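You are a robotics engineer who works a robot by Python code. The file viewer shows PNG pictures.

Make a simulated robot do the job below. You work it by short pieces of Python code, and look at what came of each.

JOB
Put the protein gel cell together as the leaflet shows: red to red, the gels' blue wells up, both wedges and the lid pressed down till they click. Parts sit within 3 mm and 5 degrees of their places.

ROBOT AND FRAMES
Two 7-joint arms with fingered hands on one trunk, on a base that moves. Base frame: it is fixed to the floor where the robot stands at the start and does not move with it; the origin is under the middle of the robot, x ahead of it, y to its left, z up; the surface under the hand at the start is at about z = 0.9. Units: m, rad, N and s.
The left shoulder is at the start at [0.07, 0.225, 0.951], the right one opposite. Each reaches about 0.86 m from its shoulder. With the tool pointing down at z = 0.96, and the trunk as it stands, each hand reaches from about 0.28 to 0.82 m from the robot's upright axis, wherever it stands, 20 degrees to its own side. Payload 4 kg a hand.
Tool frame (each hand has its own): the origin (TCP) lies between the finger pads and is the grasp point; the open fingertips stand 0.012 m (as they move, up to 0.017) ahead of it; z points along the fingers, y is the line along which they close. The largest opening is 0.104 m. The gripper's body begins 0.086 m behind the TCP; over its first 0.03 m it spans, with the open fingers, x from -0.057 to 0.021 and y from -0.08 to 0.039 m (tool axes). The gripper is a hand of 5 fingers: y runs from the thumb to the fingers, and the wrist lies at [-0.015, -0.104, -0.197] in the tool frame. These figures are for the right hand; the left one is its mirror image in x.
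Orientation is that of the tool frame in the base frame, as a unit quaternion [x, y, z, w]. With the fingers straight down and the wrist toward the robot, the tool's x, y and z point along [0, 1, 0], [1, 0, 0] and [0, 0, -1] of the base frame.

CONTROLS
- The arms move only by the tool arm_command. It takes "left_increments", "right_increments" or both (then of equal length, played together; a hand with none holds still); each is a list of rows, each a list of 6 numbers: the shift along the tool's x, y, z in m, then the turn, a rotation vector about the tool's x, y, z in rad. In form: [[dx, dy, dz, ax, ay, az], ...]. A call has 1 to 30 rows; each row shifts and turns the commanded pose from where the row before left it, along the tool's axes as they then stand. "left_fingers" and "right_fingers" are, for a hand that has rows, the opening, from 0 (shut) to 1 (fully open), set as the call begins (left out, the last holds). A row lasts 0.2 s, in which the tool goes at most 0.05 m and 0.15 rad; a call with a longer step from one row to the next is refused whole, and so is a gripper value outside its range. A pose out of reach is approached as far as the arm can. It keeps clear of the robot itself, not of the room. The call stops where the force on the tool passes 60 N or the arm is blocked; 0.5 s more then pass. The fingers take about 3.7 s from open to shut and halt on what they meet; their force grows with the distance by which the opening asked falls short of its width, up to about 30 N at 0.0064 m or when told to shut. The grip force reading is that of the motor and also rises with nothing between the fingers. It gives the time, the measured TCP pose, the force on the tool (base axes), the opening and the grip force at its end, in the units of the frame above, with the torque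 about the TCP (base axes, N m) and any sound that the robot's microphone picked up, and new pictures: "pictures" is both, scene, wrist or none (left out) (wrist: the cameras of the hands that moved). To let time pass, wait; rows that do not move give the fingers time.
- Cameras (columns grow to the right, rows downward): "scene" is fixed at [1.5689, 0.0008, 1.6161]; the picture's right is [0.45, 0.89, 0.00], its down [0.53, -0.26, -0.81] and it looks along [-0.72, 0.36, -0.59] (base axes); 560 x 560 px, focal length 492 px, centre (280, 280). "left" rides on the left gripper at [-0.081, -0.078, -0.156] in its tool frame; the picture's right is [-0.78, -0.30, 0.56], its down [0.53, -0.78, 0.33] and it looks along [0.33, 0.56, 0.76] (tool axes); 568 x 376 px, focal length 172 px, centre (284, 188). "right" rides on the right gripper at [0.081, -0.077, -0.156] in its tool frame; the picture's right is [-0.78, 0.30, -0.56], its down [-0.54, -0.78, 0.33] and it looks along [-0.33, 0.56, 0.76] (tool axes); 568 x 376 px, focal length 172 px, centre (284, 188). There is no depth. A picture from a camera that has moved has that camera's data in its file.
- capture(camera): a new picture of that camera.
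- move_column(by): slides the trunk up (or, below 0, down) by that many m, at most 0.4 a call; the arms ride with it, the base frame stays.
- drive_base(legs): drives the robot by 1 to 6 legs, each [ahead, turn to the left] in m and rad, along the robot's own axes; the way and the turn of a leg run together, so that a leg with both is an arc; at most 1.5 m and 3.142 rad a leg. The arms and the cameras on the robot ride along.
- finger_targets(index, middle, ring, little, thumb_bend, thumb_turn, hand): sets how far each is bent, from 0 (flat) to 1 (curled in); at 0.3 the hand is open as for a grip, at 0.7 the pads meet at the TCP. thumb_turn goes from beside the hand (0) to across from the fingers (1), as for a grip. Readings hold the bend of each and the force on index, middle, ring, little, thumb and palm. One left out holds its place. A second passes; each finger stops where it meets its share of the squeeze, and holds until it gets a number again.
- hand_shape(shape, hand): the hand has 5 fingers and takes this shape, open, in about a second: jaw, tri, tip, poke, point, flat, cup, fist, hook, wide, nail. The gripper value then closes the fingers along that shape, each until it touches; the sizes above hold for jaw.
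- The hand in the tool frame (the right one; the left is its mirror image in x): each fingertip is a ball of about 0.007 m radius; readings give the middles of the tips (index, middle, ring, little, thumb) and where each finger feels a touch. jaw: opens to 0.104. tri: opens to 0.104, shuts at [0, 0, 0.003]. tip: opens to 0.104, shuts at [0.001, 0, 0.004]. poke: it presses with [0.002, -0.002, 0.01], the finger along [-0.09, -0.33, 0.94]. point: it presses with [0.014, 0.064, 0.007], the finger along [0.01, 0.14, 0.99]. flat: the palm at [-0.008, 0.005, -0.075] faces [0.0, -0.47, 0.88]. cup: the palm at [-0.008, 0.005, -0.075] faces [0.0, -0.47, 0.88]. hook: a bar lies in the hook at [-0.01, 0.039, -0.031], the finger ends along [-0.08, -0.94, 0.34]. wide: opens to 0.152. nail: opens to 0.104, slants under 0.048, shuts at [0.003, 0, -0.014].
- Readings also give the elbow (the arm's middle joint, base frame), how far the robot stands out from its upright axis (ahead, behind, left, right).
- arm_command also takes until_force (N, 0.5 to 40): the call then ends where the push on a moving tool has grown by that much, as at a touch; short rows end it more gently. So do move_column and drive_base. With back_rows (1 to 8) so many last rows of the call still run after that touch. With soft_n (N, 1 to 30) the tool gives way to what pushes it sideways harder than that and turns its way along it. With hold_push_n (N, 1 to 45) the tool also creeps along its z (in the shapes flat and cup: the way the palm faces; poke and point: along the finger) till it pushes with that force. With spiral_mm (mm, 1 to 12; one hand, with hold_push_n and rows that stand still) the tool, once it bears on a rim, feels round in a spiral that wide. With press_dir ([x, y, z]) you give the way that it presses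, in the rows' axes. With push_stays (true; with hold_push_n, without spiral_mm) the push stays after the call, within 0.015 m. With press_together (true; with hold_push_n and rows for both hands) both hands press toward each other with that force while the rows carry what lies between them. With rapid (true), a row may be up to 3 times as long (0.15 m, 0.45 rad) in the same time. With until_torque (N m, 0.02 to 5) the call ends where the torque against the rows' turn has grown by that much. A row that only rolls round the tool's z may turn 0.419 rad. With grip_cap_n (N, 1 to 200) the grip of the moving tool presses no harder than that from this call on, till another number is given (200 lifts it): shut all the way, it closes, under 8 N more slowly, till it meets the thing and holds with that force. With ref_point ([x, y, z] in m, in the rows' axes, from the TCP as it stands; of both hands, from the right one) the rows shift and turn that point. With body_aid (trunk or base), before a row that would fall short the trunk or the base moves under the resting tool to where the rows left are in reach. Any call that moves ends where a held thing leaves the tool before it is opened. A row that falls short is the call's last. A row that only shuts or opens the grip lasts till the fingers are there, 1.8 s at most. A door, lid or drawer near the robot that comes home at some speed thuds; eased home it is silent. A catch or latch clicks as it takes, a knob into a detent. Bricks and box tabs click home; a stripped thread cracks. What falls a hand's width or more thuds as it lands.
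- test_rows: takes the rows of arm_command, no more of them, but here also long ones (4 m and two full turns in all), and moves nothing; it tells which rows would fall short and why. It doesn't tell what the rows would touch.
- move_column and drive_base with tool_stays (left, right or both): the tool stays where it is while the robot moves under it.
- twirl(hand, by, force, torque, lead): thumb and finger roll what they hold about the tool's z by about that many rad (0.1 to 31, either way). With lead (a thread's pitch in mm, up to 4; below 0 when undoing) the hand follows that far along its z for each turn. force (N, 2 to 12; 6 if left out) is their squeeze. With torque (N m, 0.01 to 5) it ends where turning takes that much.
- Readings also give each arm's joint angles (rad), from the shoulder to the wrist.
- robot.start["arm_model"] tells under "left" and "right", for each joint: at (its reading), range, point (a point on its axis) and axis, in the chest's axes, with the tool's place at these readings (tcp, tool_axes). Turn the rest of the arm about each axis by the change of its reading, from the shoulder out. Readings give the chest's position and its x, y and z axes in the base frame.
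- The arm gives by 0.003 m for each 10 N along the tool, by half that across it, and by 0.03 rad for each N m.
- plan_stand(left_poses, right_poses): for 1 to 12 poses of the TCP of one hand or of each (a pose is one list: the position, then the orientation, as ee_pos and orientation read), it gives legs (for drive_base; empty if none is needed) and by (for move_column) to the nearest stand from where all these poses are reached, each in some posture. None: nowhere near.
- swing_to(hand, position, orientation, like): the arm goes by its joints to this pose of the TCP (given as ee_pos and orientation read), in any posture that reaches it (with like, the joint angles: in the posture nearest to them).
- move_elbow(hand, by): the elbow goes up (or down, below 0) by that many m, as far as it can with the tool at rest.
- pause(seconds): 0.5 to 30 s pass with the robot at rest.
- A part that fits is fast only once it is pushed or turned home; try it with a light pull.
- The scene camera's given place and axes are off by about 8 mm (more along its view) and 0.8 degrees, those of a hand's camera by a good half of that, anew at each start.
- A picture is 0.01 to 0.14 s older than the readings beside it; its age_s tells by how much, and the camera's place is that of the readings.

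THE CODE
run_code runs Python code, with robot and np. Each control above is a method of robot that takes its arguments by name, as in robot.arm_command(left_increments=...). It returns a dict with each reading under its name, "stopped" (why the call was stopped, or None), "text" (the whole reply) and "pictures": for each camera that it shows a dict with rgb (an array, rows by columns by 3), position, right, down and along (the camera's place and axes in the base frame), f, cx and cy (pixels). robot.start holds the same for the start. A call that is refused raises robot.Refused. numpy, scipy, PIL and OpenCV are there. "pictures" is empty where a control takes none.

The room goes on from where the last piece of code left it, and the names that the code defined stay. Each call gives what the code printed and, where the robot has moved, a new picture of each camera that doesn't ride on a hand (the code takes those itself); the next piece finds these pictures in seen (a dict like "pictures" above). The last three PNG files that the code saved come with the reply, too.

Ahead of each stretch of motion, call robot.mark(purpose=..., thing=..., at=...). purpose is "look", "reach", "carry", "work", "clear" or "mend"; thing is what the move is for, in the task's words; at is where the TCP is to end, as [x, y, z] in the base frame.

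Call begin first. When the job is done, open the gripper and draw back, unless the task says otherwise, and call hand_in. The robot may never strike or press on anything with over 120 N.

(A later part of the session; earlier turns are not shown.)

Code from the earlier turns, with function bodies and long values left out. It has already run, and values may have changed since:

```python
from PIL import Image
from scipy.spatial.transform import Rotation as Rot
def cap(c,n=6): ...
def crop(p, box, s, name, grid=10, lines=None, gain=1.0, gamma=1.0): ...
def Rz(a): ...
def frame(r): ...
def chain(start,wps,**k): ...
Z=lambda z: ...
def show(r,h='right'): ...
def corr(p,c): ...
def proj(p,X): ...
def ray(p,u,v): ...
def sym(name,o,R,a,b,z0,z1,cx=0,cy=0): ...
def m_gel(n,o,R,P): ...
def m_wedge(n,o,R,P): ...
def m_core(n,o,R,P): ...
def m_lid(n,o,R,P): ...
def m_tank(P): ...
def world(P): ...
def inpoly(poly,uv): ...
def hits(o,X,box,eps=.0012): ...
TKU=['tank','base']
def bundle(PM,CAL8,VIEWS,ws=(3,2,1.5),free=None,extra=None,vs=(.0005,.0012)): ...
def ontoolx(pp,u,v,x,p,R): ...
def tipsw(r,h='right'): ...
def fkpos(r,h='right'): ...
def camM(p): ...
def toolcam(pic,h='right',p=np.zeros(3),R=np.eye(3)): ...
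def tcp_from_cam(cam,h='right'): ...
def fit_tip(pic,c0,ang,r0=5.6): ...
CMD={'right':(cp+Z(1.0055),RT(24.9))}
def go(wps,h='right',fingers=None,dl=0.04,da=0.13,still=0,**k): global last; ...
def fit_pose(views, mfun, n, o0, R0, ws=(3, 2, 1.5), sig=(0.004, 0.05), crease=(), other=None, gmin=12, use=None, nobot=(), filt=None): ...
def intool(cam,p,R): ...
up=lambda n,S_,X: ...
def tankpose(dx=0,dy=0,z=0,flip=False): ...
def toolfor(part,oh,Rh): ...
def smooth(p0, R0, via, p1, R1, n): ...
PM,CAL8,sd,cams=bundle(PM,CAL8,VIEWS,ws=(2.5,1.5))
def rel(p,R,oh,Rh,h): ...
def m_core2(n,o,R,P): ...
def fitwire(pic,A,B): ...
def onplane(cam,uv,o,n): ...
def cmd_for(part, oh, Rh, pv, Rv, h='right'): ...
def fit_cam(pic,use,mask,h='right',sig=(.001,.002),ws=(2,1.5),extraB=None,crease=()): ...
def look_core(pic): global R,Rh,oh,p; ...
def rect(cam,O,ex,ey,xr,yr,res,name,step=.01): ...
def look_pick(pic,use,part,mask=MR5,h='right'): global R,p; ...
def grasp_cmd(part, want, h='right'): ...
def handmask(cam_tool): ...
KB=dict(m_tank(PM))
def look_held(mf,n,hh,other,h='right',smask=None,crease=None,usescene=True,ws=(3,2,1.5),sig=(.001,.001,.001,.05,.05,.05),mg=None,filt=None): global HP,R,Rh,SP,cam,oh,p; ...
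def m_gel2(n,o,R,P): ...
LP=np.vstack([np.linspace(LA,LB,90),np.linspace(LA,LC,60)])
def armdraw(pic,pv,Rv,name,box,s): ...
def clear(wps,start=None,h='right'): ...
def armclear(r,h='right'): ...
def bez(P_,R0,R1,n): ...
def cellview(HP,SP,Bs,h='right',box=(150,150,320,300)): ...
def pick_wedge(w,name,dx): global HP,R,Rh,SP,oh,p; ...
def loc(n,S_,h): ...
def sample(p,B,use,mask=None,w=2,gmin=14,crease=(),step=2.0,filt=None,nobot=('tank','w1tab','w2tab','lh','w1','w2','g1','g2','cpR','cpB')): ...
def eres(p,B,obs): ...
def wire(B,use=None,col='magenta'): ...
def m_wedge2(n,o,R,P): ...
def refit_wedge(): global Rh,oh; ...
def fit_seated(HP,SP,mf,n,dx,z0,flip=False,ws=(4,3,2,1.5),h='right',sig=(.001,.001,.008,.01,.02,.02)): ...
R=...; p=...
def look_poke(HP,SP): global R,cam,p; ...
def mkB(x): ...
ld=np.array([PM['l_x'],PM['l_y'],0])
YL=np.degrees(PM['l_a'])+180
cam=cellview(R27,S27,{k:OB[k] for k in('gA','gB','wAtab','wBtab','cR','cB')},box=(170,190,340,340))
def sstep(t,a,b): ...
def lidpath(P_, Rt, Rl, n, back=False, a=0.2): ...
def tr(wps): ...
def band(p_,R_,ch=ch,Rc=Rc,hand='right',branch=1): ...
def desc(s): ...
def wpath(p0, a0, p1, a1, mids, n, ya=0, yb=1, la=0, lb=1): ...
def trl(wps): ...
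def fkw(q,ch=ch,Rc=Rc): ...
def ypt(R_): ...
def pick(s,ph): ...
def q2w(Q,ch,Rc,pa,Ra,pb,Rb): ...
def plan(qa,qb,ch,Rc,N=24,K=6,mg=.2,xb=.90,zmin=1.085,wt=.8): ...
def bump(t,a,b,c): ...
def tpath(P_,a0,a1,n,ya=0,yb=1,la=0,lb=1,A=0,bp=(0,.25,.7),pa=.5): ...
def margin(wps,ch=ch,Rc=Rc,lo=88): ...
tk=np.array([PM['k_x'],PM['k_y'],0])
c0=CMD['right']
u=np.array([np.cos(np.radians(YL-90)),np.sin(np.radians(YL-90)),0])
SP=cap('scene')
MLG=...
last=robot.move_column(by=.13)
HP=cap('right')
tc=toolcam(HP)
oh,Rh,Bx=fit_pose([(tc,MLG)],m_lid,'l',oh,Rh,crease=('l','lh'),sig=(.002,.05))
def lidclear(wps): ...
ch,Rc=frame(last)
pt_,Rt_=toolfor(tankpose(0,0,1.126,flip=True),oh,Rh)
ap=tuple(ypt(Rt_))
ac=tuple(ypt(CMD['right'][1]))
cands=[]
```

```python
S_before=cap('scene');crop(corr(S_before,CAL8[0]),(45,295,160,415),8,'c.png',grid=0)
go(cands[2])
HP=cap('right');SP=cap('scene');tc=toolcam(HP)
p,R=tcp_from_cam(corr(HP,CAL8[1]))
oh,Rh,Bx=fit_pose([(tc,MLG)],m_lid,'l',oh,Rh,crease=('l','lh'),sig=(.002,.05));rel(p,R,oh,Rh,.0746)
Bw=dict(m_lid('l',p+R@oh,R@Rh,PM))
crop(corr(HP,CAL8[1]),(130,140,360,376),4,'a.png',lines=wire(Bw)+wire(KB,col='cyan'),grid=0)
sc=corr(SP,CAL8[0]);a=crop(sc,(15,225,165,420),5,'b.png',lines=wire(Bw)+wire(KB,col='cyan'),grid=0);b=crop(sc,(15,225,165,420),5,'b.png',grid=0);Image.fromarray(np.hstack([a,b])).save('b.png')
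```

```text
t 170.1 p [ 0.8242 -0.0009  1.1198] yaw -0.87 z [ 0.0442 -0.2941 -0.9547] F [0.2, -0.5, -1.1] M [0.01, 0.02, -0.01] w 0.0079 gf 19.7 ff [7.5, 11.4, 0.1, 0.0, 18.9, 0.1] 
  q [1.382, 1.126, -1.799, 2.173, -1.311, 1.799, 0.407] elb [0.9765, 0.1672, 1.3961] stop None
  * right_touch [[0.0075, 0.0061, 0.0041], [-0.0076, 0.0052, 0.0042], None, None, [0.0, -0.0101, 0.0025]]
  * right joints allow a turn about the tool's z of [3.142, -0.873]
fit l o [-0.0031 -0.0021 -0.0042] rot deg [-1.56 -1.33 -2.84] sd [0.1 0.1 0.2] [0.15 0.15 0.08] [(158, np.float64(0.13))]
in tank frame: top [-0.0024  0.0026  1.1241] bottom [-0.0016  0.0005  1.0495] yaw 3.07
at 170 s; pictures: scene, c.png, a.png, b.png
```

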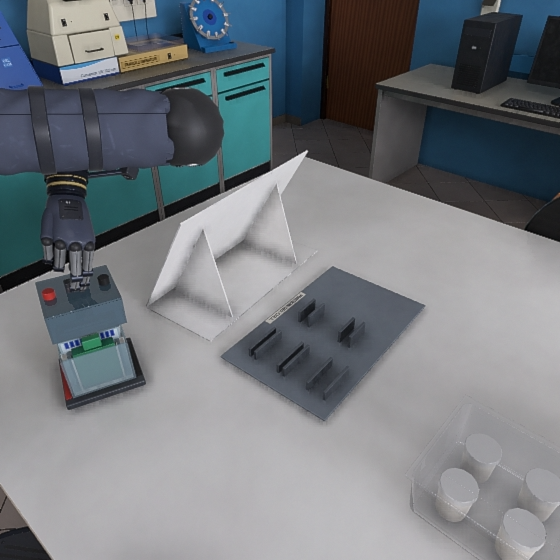

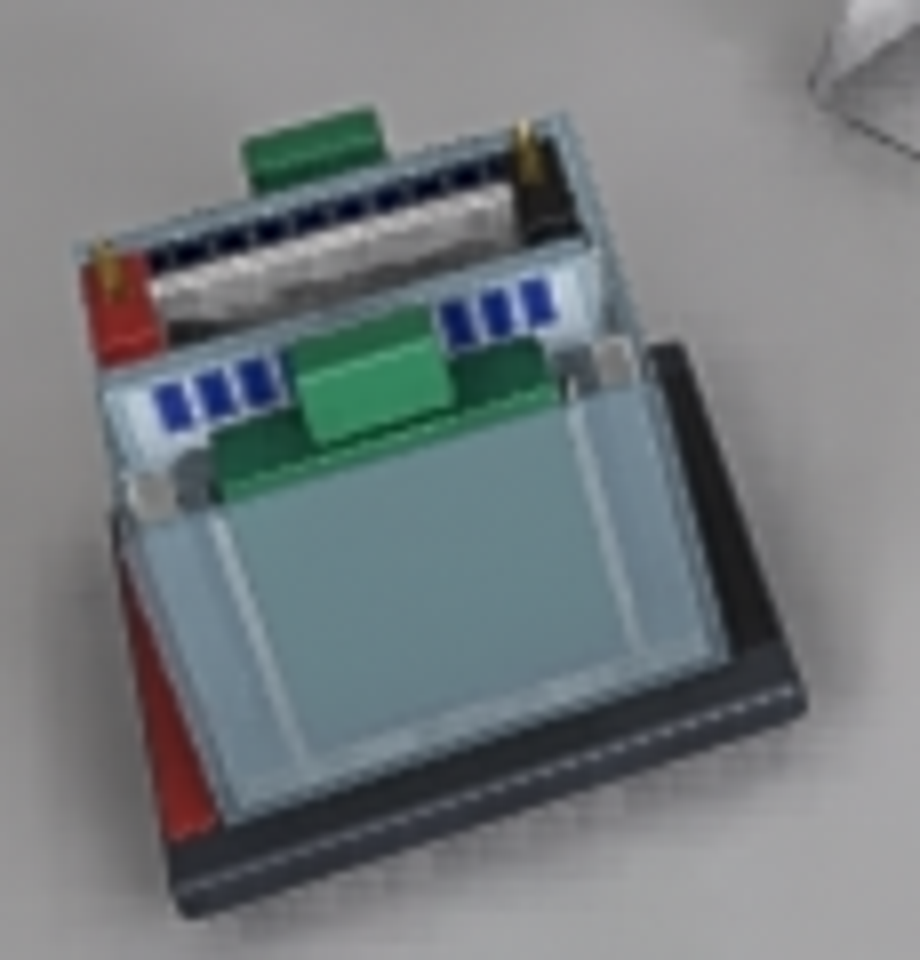

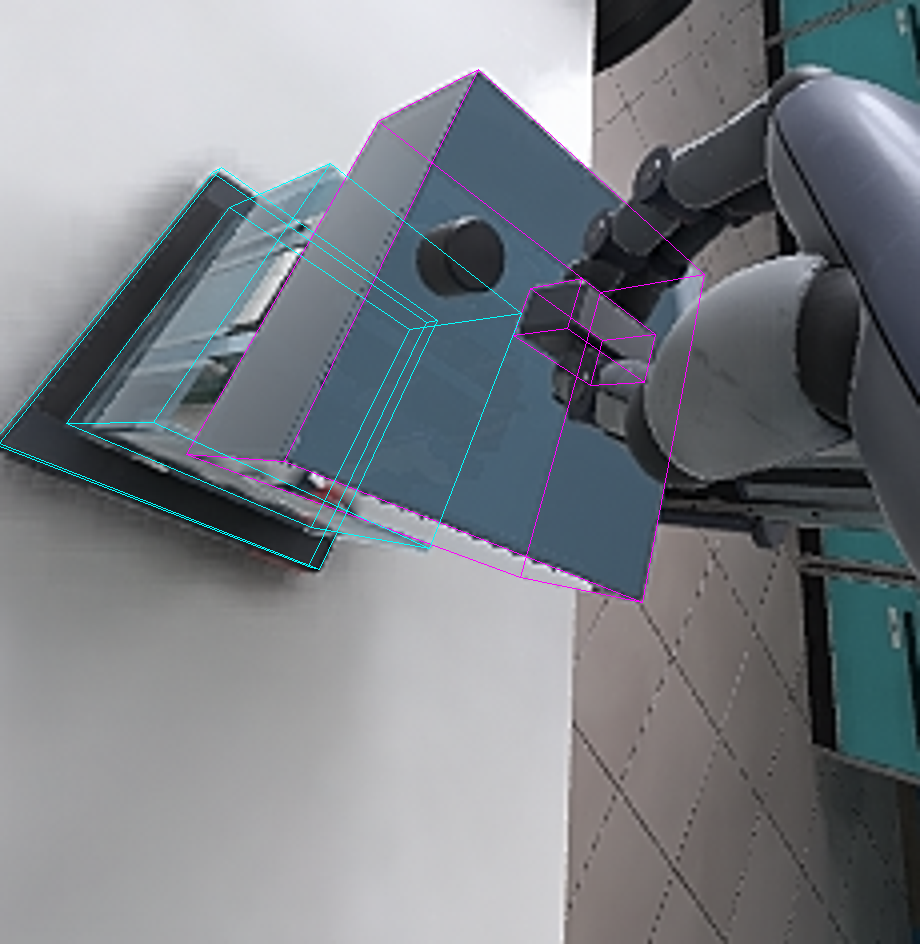

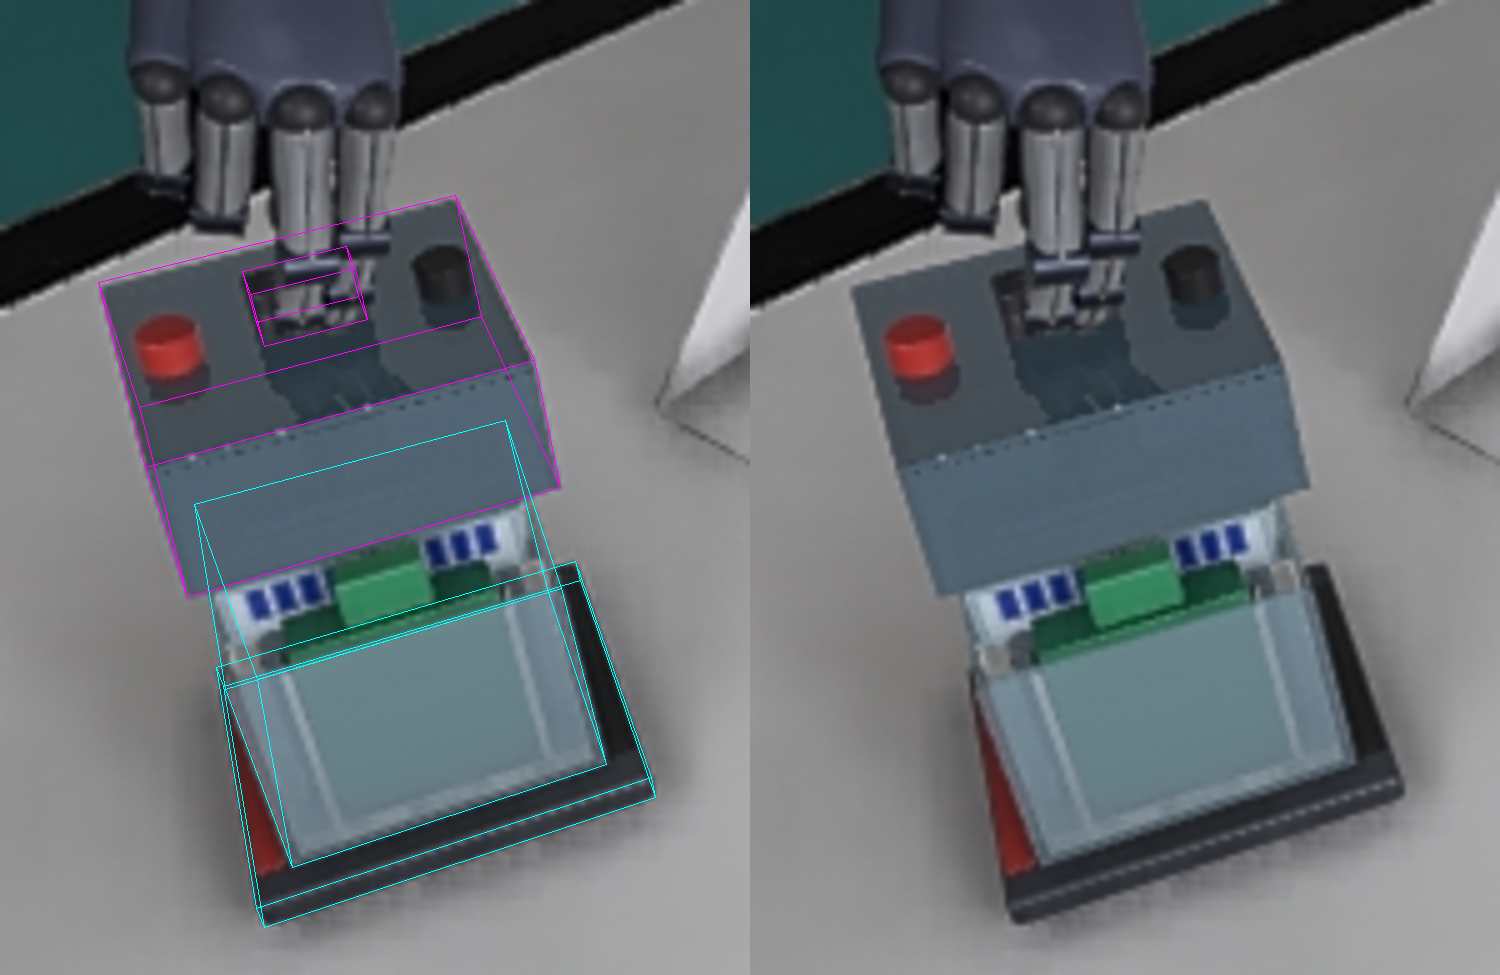

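```python
def look_lid(ws=(3,2,1.5)):
    global HP,SP,oh,Rh,p,R,cam,ol,Rl
    HP=cap('right');SP=cap('scene');tc=toolcam(HP);p,R=tcp_from_cam(corr(HP,CAL8[1]))
    oh,Rh,Bx=fit_pose([(tc,MLG)],m_lid,'l',oh,Rh,crease=('l','lh'),sig=(.002,.05),ws=ws);print('by reading');rel(p,R,oh,Rh,.0746)
    cam=fit_cam(HP,['table']+TKU,MLG,extraB=dict(m_lid('l',p+R@oh,R@Rh,PM)),sig=(.0015,.003),ws=(2,1.5));p,R=tcp_from_cam(cam)
    print('hand cam; tcp',p,'cmd',CMD['right'][0]);rel(p,R,oh,Rh,.0746)
    sc=corr(SP,CAL8[0]);c=proj(sc,p);c=np.array(c).ravel()[:2]
    sm=np.array([c+[-12,10],c+[16,8],c+[22,-60],c+[-40,-60],c+[-38,-17],c+[-12,-12]])
    o2,R2,_=fit_pose([(sc,[sm])],m_lid,'l',p+R@oh,R@Rh,sig=(.002,.002,.001,.01,.01,.03),ws=(2,1.5),use=['l']);print('scene');rel(np.zeros(3),np.eye(3),o2,R2,.0746)
    ol,Rl,_=fit_pose([(cam,MLG),(sc,[sm])],m_lid,'l',p+R@oh,R@Rh,crease=('l',),sig=(.002,.03),ws=(2,1.5),use=['l']);print('both');rel(np.zeros(3),np.eye(3),ol,Rl,.0746)
    L=wire(dict(m_lid('l',ol,Rl,PM)))+wire(KB,col='cyan')
    a=crop(cam,(120,140,330,320),4,'a.png',lines=L,grid=0);b=crop(cam,(120,140,330,320),4,'a.png',grid=0);Image.fromarray(np.hstack([a,b])).save('a.png')
    a=crop(sc,(25,260,160,420),6,'b.png',lines=L,grid=0);b=crop(sc,(25,260,160,420),6,'b.png',grid=0);Image.fromarray(np.hstack([a,b])).save('b.png')
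def lidcmd(z,dx=0,dy=0): return cmd_for(tankpose(dx,dy,z,True),R.T@(ol-p),R.T@Rl,p,R)
look_lid()
pc,Rc_=lidcmd(1.0865);print(pc,ypt(Rc_))
assert np.linalg.norm((pc-CMD['right'][0])[:2])<.007
go([(pc+Z(.027),Rc_,dict(n=2)),(pc,Rc_,dict(n=5))],until_force=4)
look_lid()
```

```text
fit l o [-0.0031 -0.0021 -0.0042] rot deg [-0. -0. -0.] sd [0.1 0.1 0.2] [0.15 0.15 0.08] [(159, np.float64(0.13))]
by reading
in tank frame: top [-0.0024  0.0026  1.1241] bottom [-0.0016  0.0005  1.0496] yaw 3.07
cam fit [ 0.0002 -0.0002 -0.0004  0.0011  0.0026  0.0052] 107 0.2
hand cam; tcp [ 0.8214 -0.0006  1.1199] cmd [ 0.8229 -0.0029  1.121 ]
in tank frame: top [-0.0021  0.0028  1.1248] bottom [-0.001   0.0007  1.0502] yaw 2.91
fit l o [ 0.8193 -0.0026  1.1231] rot deg [0.03 0.15 0.24] sd [0.8 0.2 0.6] [0.27 0.31 0.19] [(90, np.float64(0.11))]
scene
in tank frame: top [-0.0018  0.0024  1.1231] bottom [-0.0008  0.0005  1.0486] yaw 3.15
fit l o [ 0.8192 -0.0026  1.1239] rot deg [ 0.08 -0.04  0.07] sd [0.1 0.1 0.1] [0.14 0.13 0.07] [(148, np.float64(0.18)), (114, np.float64(0.18))]
both
in tank frame: top [-0.002   0.0025  1.1239] bottom [-0.0008  0.0006  1.0493] yaw 2.99
[ 0.8249 -0.0054  1.0836] [ -4.4561 -15.3428  -2.2248]
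t 172.0 p [ 0.8254 -0.0054  1.0826] yaw -3.97 z [ 0.0166 -0.2711 -0.9624] F [-1.3, 0.1, -2.3] M [0.01, 0.02, -0.01] w 0.0084 gf 20.4 ff [7.7, 12.8, 0.0, 0.0, 20.3, 0.1] 
  q [1.306, 1.114, -1.827, 2.142, -1.396, 1.705, 0.431] elb [0.9785, 0.1662, 1.3839] stop None
  * right_touch [[0.0078, 0.0063, 0.0043], [-0.0053, 0.0059, 0.0035], None, None, [0.0014, -0.0101, 0.0036]]
  * right joints allow a turn about the tool's z of [2.967, -1.047]
fit l o [-0.0024 -0.0024 -0.0044] rot deg [-0.18  0.16  1.46] sd [0.2 0.2 0.2] [0.18 0.2  0.1 ] [(145, np.float64(0.23))]
by reading
in tank frame: top [-0.0007 -0.0013  1.0875] bottom [-0.0004 -0.0014  1.0129] yaw -1.36
cam fit [-0.0007 -0.0008 -0.0005  0.0022  0.0005  0.0034] 99 0.24
hand cam; tcp [ 0.8235 -0.0041  1.0827] cmd [ 0.8249 -0.0054  1.0836]
in tank frame: top [-0.0002  0.      1.0875] bottom [0.0004 0.0001 1.0129] yaw -1.39
fit l o [ 0.8222 -0.0046  1.0861] rot deg [-0.32  0.26 -0.39] sd [0.8 0.2 0.6] [0.29 0.35 0.2 ] [(91, np.float64(0.14))]
scene
in tank frame: top [0.0011 0.0005 1.0861] bottom [0.0013 0.0002 1.0115] yaw -1.78
fit l o [ 0.8208 -0.0045  1.087 ] rot deg [-0.71 -0.48 -0.14] sd [0.1 0.1 0.1] [0.13 0.13 0.07] [(139, np.float64(0.17)), (116, np.float64(0.2))]
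both
in tank frame: top [-0.0003  0.0005  1.087 ] bottom [ 0.0009 -0.0003  1.0124] yaw -1.52
at 172 s; pictures: scene, a.png, b.png
```

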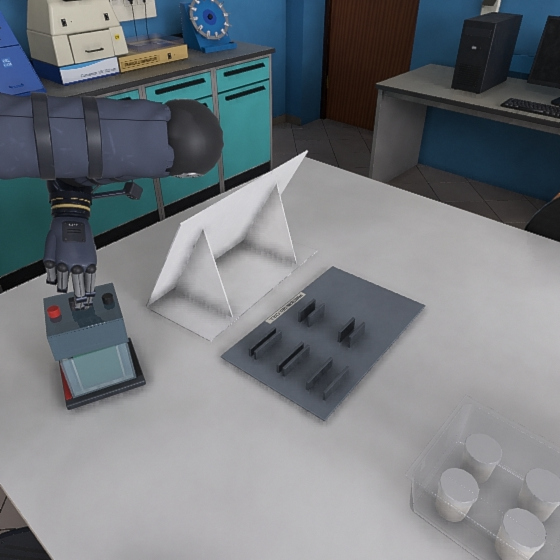

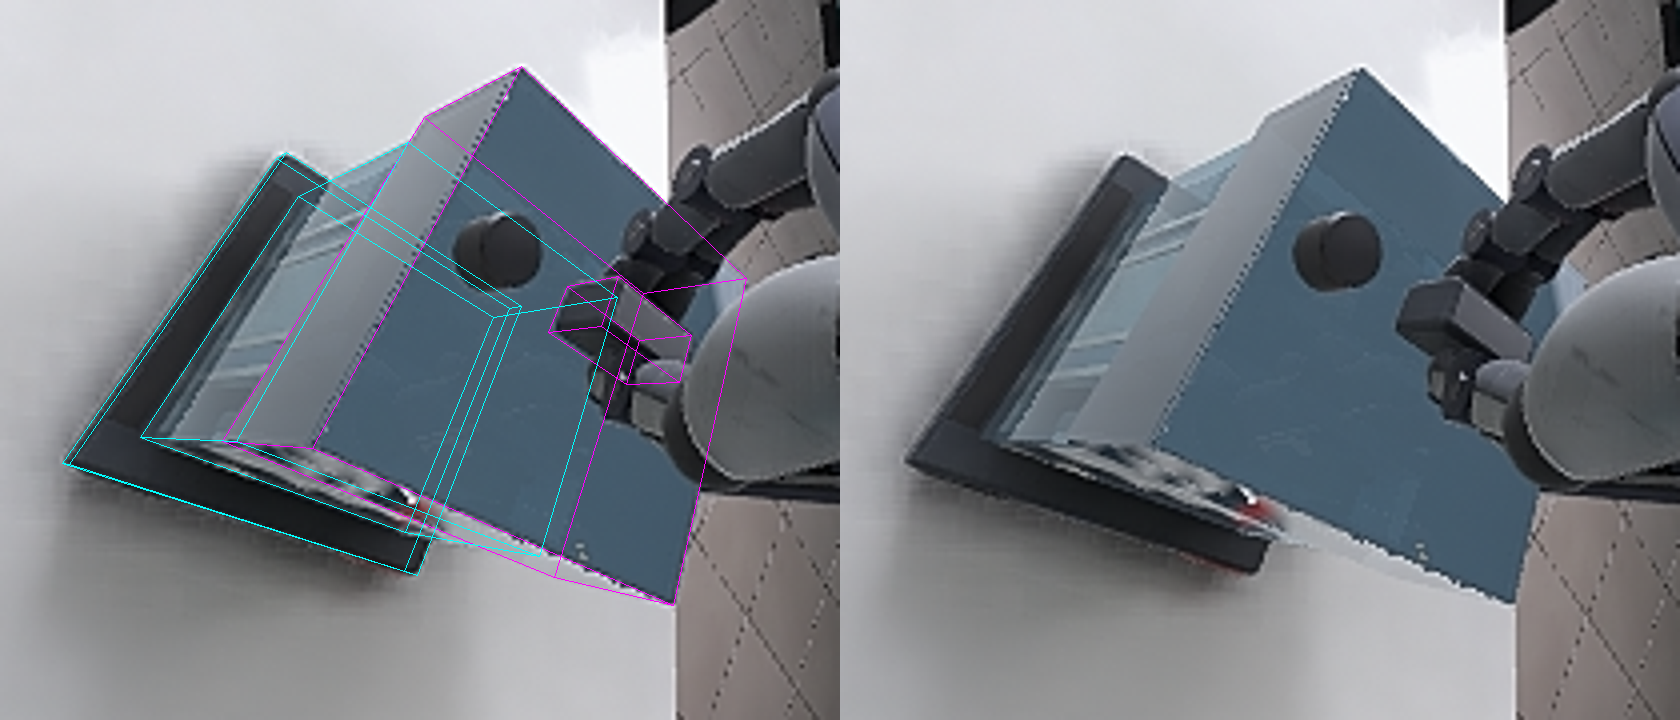

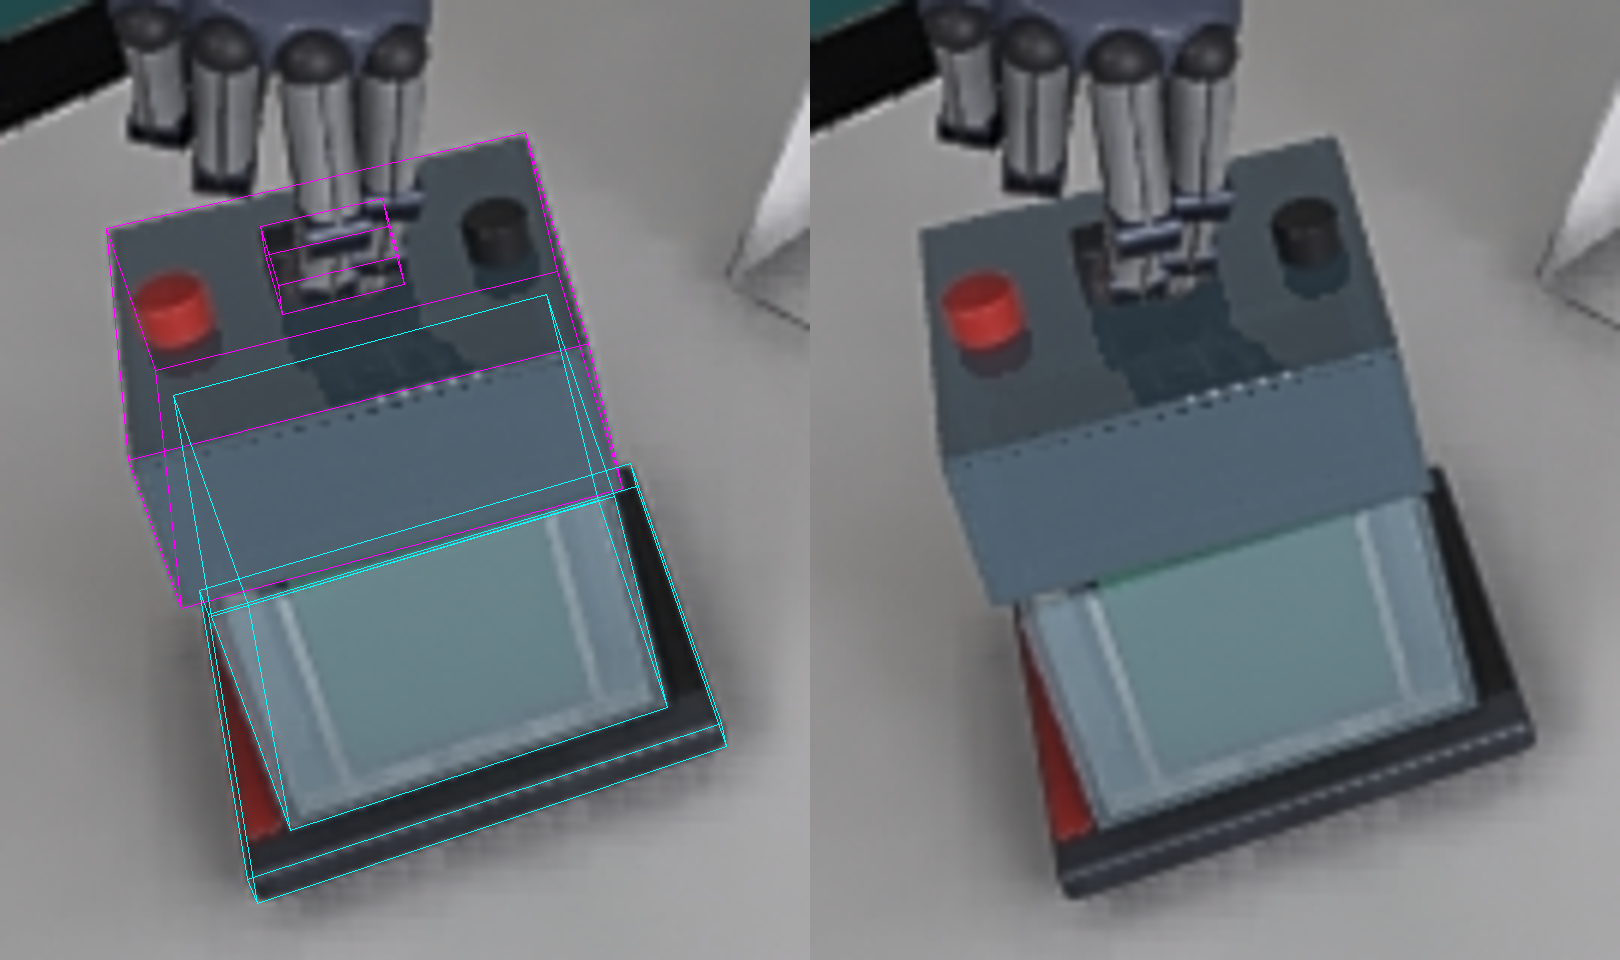

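```python
pc,Rc_=lidcmd(1.083,dx=-.0002);c0=CMD['right']
Rc_=c0[1]@Rot.from_rotvec(.8*Rot.from_matrix(c0[1].T@Rc_).as_rotvec()).as_matrix()
go([(pc,Rc_,dict(n=2)),(pc-Z(.030),Rc_,dict(n=12))],until_force=5)
print(last.get('heard'))
look_lid()
```

```text
t 174.2 p [ 0.8248 -0.0059  1.0696] yaw -2.7 z [ 0.0091 -0.254  -0.9672] F [0.2, -0.1, -0.1] M [0.04, 0.02, 0.05] w 0.009 gf 19.9 ff [6.6, 14.5, 0.0, 0.0, 20.8, 0.1] 
  q [1.278, 1.094, -1.84, 2.135, -1.449, 1.684, 0.429] elb [0.9744, 0.1665, 1.3769] stop stopped in row 9 (right hand): the force on the tool changed by as much as was asked; the commanded pose now lies on the row's line, as far along as the tool got
  * right_touch [[0.0082, 0.0044, 0.0032], [-0.0052, 0.0053, 0.0037], None, None, [0.0019, -0.0107, 0.0031]]
  * right joints allow a turn about the tool's z of [2.793, -1.047]
  * stopped in row 9 (right hand) the force on the tool changed by as much as was asked; the commanded pose now lies on the row's line, as far along as the tool got
None
fit l o [-0.0017 -0.0029 -0.0048] rot deg [-0.45 -0.69  0.69] sd [0.1 0.1 0.2] [0.16 0.17 0.09] [(148, np.float64(0.16))]
by reading
in tank frame: top [-0.0013 -0.0009  1.0742] bottom [-0.0011 -0.0009  0.9996] yaw -0.62
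cam fit [-0.0008 -0.0001 -0.      0.002   0.0009  0.0029] 97 0.26
hand cam; tcp [ 0.823  -0.005   1.0687] cmd [ 0.8248 -0.0059  1.0696]
in tank frame: top [-0.0011 -0.0002  1.0737] bottom [-0.0006 -0.      0.9991] yaw -0.65
fit l o [ 0.8198 -0.0051  1.0726] rot deg [-0.09 -0.27 -0.3 ] sd [0.8 0.2 0.7] [0.28 0.32 0.2 ] [(91, np.float64(0.11))]
scene
in tank frame: top [-0.0012 -0.      1.0726] bottom [-0.0004  0.      0.998 ] yaw -0.95
fit l o [ 0.8201 -0.0052  1.0732] rot deg [-0.22  0.01 -0.1 ] sd [0.1 0.1 0.1] [0.14 0.13 0.07] [(138, np.float64(0.15)), (116, np.float64(0.15))]
both
in tank frame: top [-0.0009 -0.0001  1.0732] bottom [-0.0004 -0.0002  0.9986] yaw -0.75
at 174 s; pictures: scene, a.png, b.png
```

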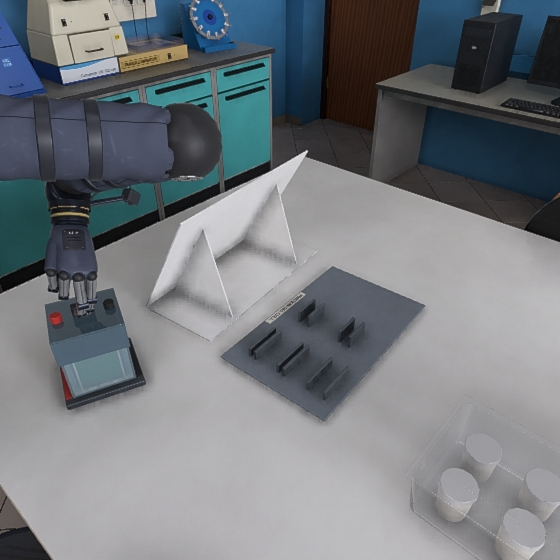

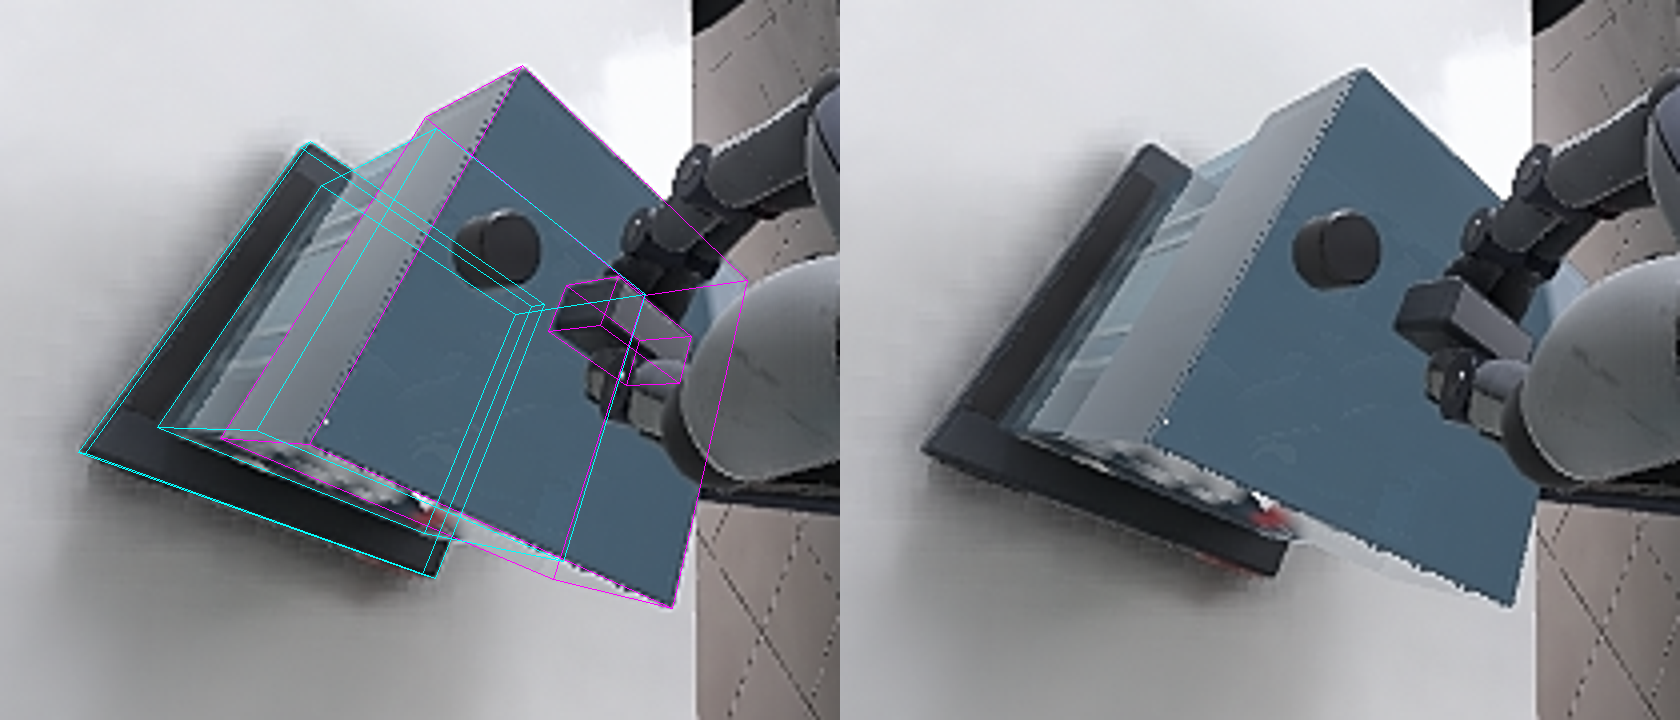

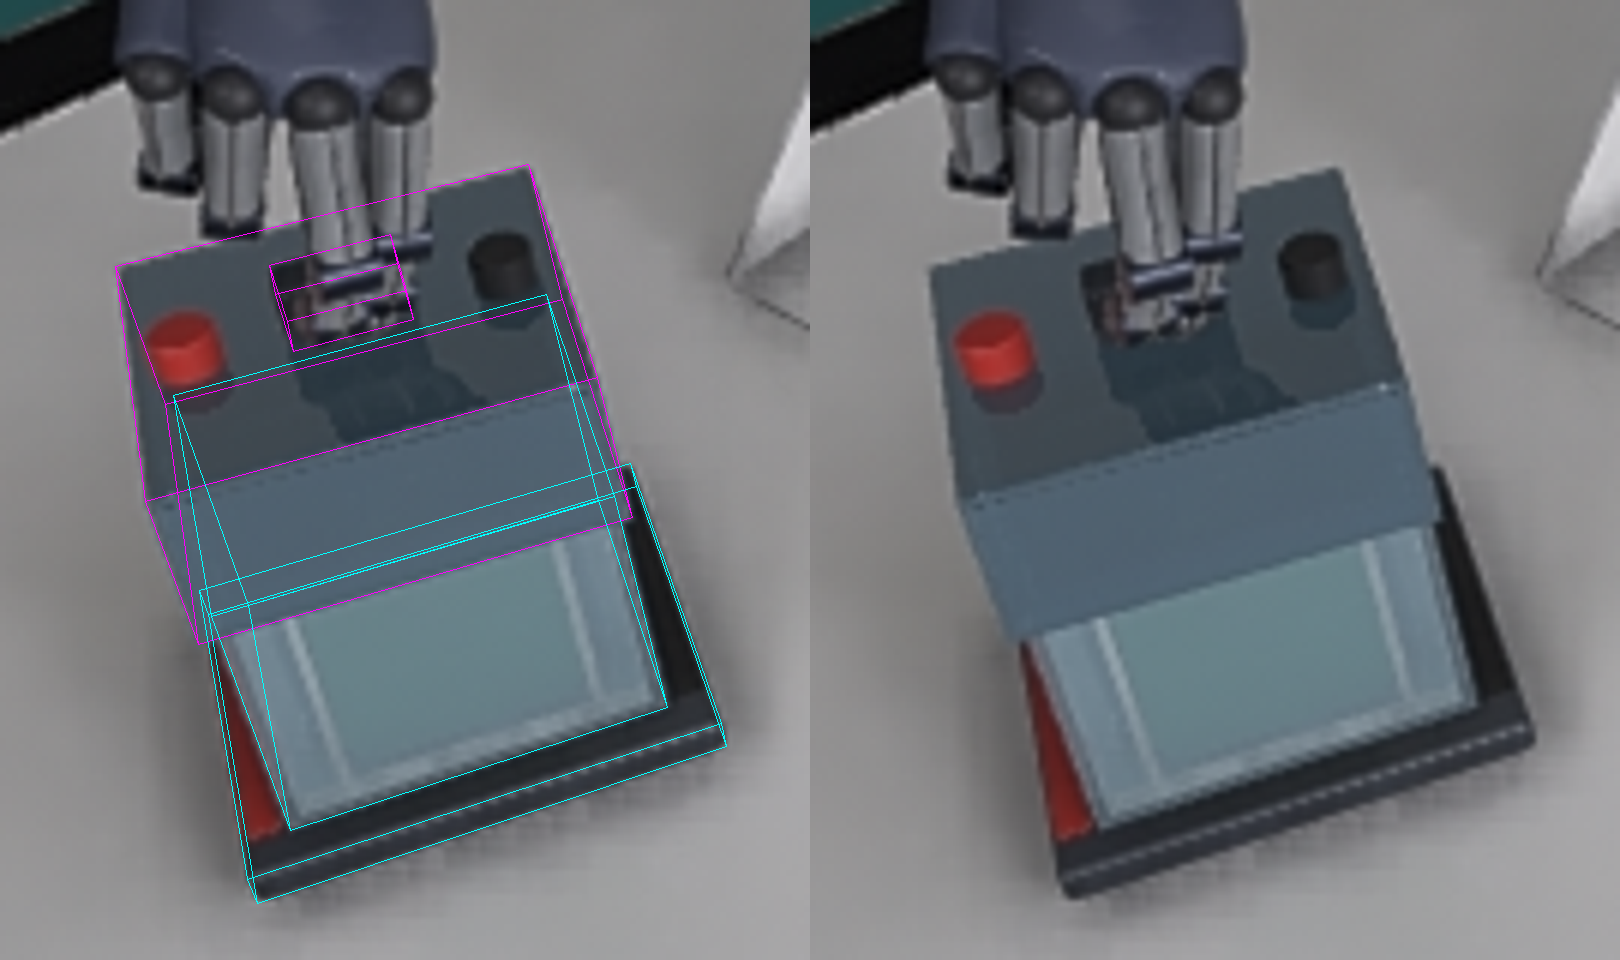

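```python
c0=CMD['right'];robot.mark(purpose='work',thing='lid',at=[float(v) for v in c0[0]-Z(.007)])
go([(c0[0]+[.0005,0,-.018],c0[1],dict(n=12))],until_force=22)
print('heard',last.get('heard'))
look_lid()
```

```text
t 176.4 p [ 0.8241 -0.0045  1.0655] yaw -2.46 z [ 0.0096 -0.2569 -0.9664] F [-0.7, 1.0, 3.2] M [-0.03, 0.01, 0.01] w 0.009 gf 20.0 ff [8.9, 10.9, 0.0, 0.0, 20.0, 0.0] 
  q [1.271, 1.094, -1.836, 2.128, -1.454, 1.682, 0.419] elb [0.9732, 0.1669, 1.3781] stop stopped in row 8 (right hand): the force on the tool changed by as much as was asked; the commanded pose now lies on the row's line, as far along as the tool got
  * right_touch [[0.0083, 0.0064, 0.0041], [-0.0088, 0.0064, 0.0037], None, None, [0.0005, -0.0103, 0.0026]]
  * right joints allow a turn about the tool's z of [2.793, -1.222]
  * heard snap
  * stopped in row 8 (right hand) the force on the tool changed by as much as was asked; the commanded pose now lies on the row's line, as far along as the tool got
heard snap
fit l o [-0.0038 -0.0017 -0.005 ] rot deg [0.43 0.15 0.18] sd [0.1 0.1 0.2] [0.17 0.16 0.09] [(148, np.float64(0.17))]
by reading
in tank frame: top [-0.0006 -0.0007  1.0725] bottom [-0.0008 -0.0003  0.9979] yaw -0.74
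cam fit [-0.0005  0.0002 -0.      0.0016  0.0016  0.0014] 97 0.19
hand cam; tcp [ 0.8225 -0.0032  1.0665] cmd [ 0.8241 -0.0045  1.0655]
in tank frame: top [-0.0006 -0.0004  1.0723] bottom [-0.0006 -0.      0.9977] yaw -0.74
fit l o [ 0.8204 -0.0053  1.0712] rot deg [-0.03 -0.38 -0.11] sd [0.8 0.2 0.7] [0.28 0.32 0.21] [(91, np.float64(0.09))]
scene
in tank frame: top [-0.0007 -0.0003  1.0712] bottom [-0.0002  0.0001  0.9966] yaw -0.85
fit l o [ 0.8206 -0.0055  1.0718] rot deg [-0.1  -0.05  0.02] sd [0.1 0.1 0.1] [0.14 0.13 0.07] [(139, np.float64(0.19)), (113, np.float64(0.14))]
both
in tank frame: top [-0.0005 -0.0004  1.0718] bottom [-0.0004 -0.0001  0.9972] yaw -0.72
at 176 s; pictures: scene, a.png, b.png
```

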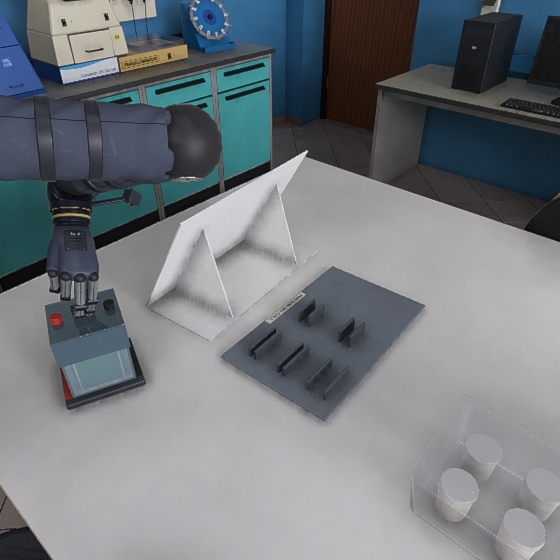

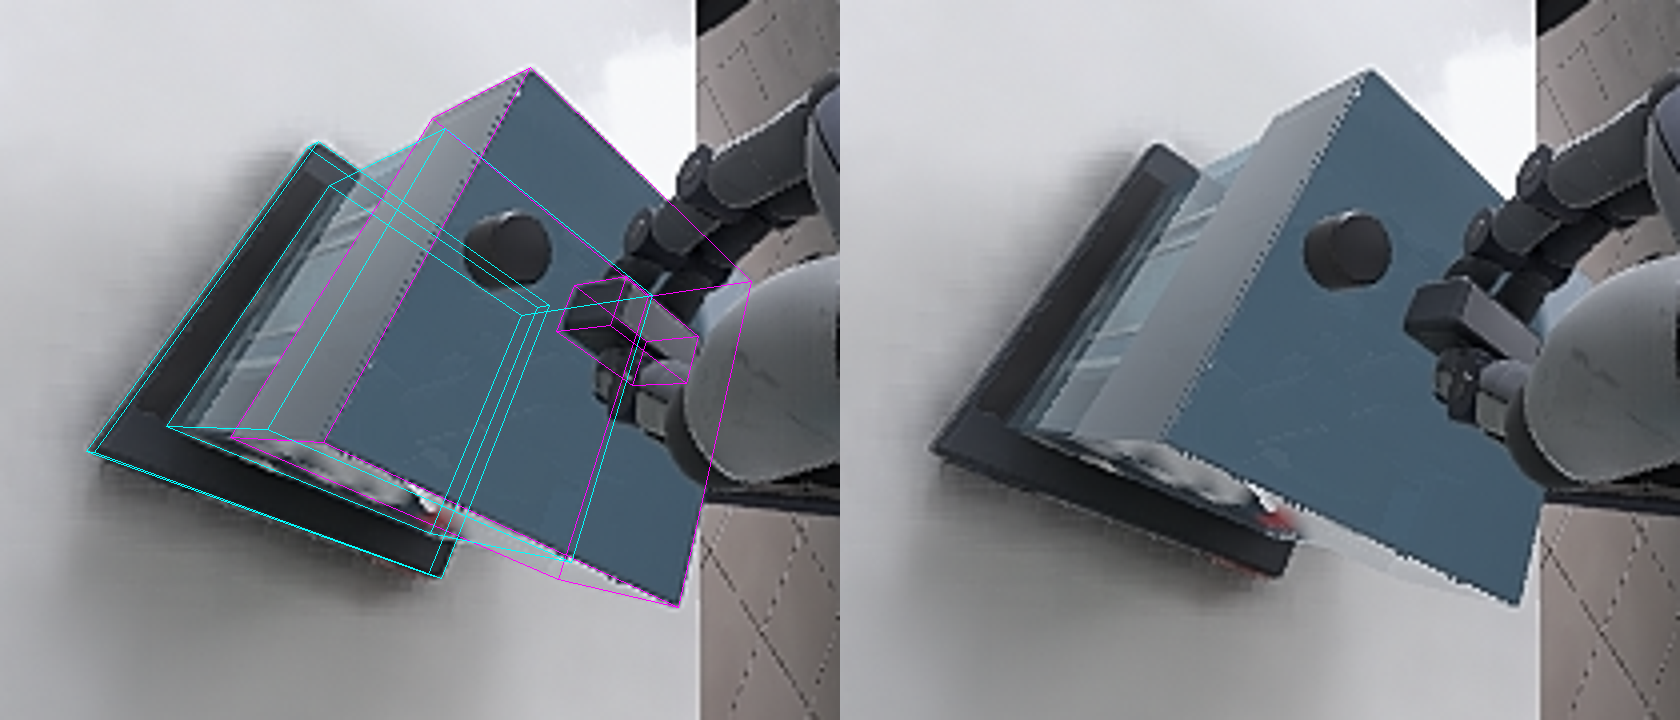

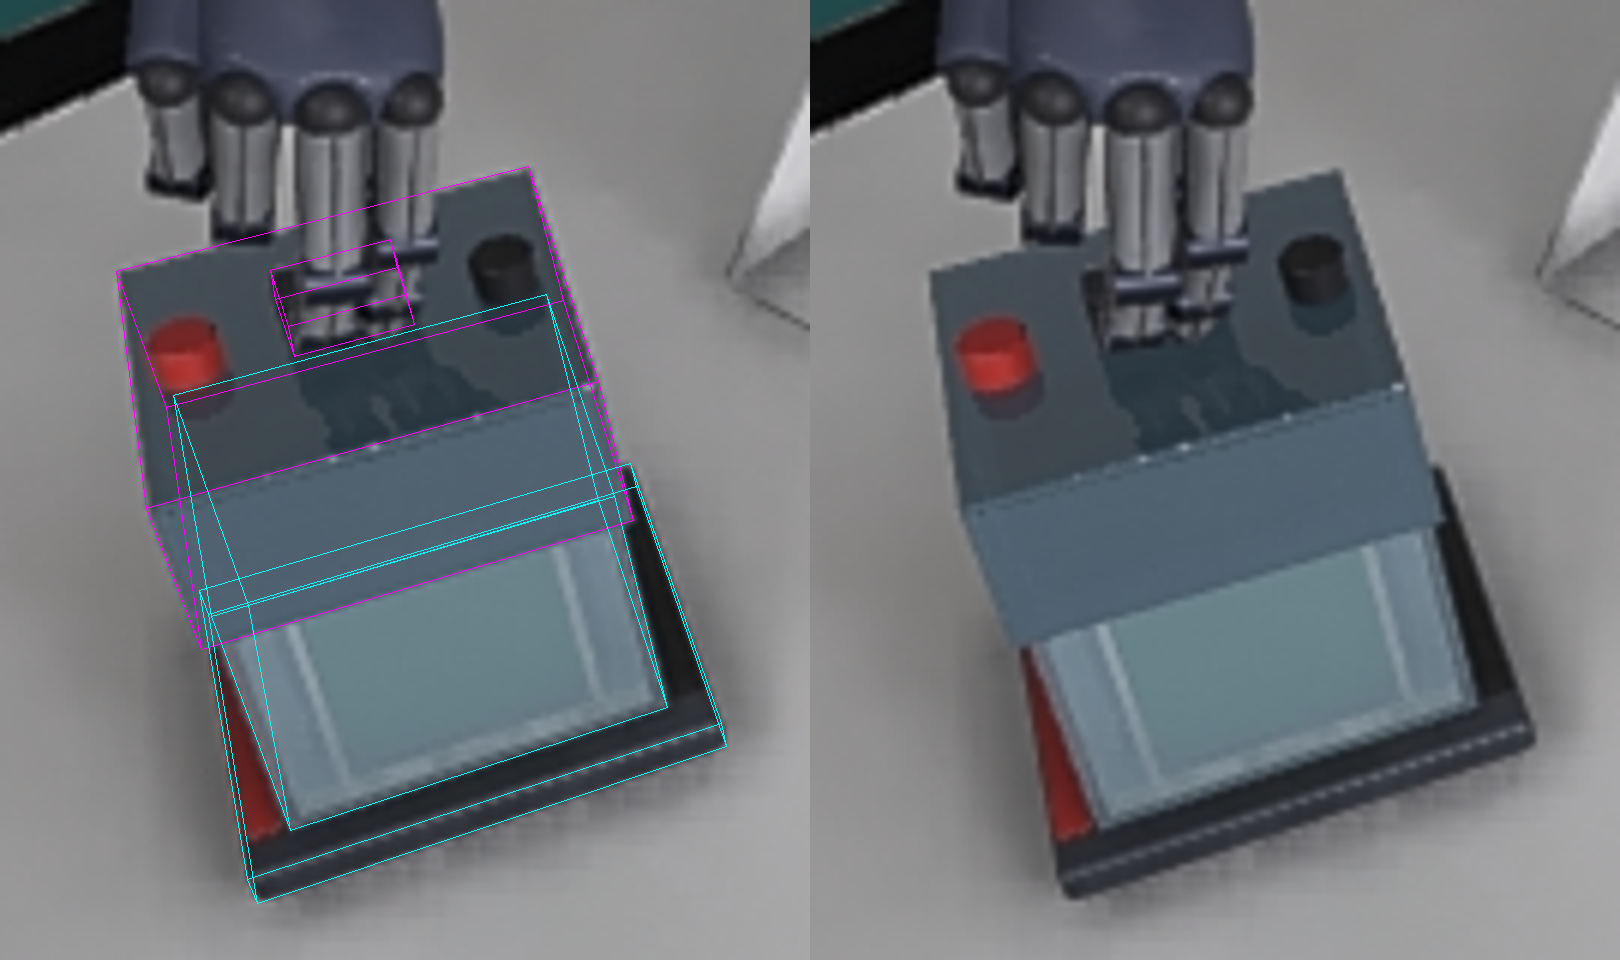

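```python
c0=CMD['right'];robot.mark(purpose='work',thing='lid',at=[float(v) for v in c0[0]+Z(.0025)])
go([(c0[0]+Z(.0025),c0[1],dict(n=3))],still=3)
print('heard',last.get('heard'))
look_lid()
```

```text
t 177.6 p [ 0.8242 -0.0046  1.066 ] yaw -2.46 z [ 0.0096 -0.2569 -0.9664] F [0.0, 2.4, -1.9] M [0.0, -0.02, 0.08] w 0.0088 gf 19.9 ff [8.2, 10.8, 0.0, 0.0, 19.0, 0.0] 
  q [1.271, 1.094, -1.836, 2.131, -1.456, 1.684, 0.422] elb [0.9732, 0.1669, 1.3781] stop None
  * left_mean force [-0.21, 0.25, -0.25]
  * right_mean force [0.07, 2.43, -1.8]
  * right_touch [[0.0085, 0.0064, 0.0032], [-0.0092, 0.006, 0.0038], None, None, [0.0001, -0.0102, 0.0036]]
  * right joints allow a turn about the tool's z of [2.793, -1.047]
heard None
fit l o [-0.0038 -0.002  -0.0046] rot deg [ 0.08  0.21 -0.14] sd [0.1 0.1 0.2] [0.17 0.18 0.09] [(155, np.float64(0.2))]
by reading
in tank frame: top [-0.0007 -0.0009  1.0725] bottom [-0.0011 -0.0001  0.9979] yaw -0.57
cam fit [-0.0004  0.0001 -0.0002  0.0014  0.0016  0.0019] 96 0.16
hand cam; tcp [ 0.8226 -0.0032  1.0671] cmd [ 0.8241 -0.0045  1.068 ]
in tank frame: top [-0.0007 -0.0006  1.0724] bottom [-0.0008  0.0002  0.9978] yaw -0.59
fit l o [ 0.8205 -0.0054  1.0713] rot deg [-0.21 -0.46 -0.29] sd [0.8 0.2 0.7] [0.28 0.32 0.21] [(90, np.float64(0.1))]
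scene
in tank frame: top [-0.0006 -0.0003  1.0713] bottom [-0.0001  0.0002  0.9967] yaw -0.89
fit l o [ 0.8206 -0.0054  1.0719] rot deg [-0.35 -0.08 -0.1 ] sd [0.1 0.1 0.1] [0.14 0.14 0.07] [(143, np.float64(0.2)), (113, np.float64(0.15))]
both
in tank frame: top [-0.0005 -0.0004  1.0719] bottom [-0.0005 -0.0001  0.9973] yaw -0.69
at 178 s; pictures: scene, a.png, b.png
```

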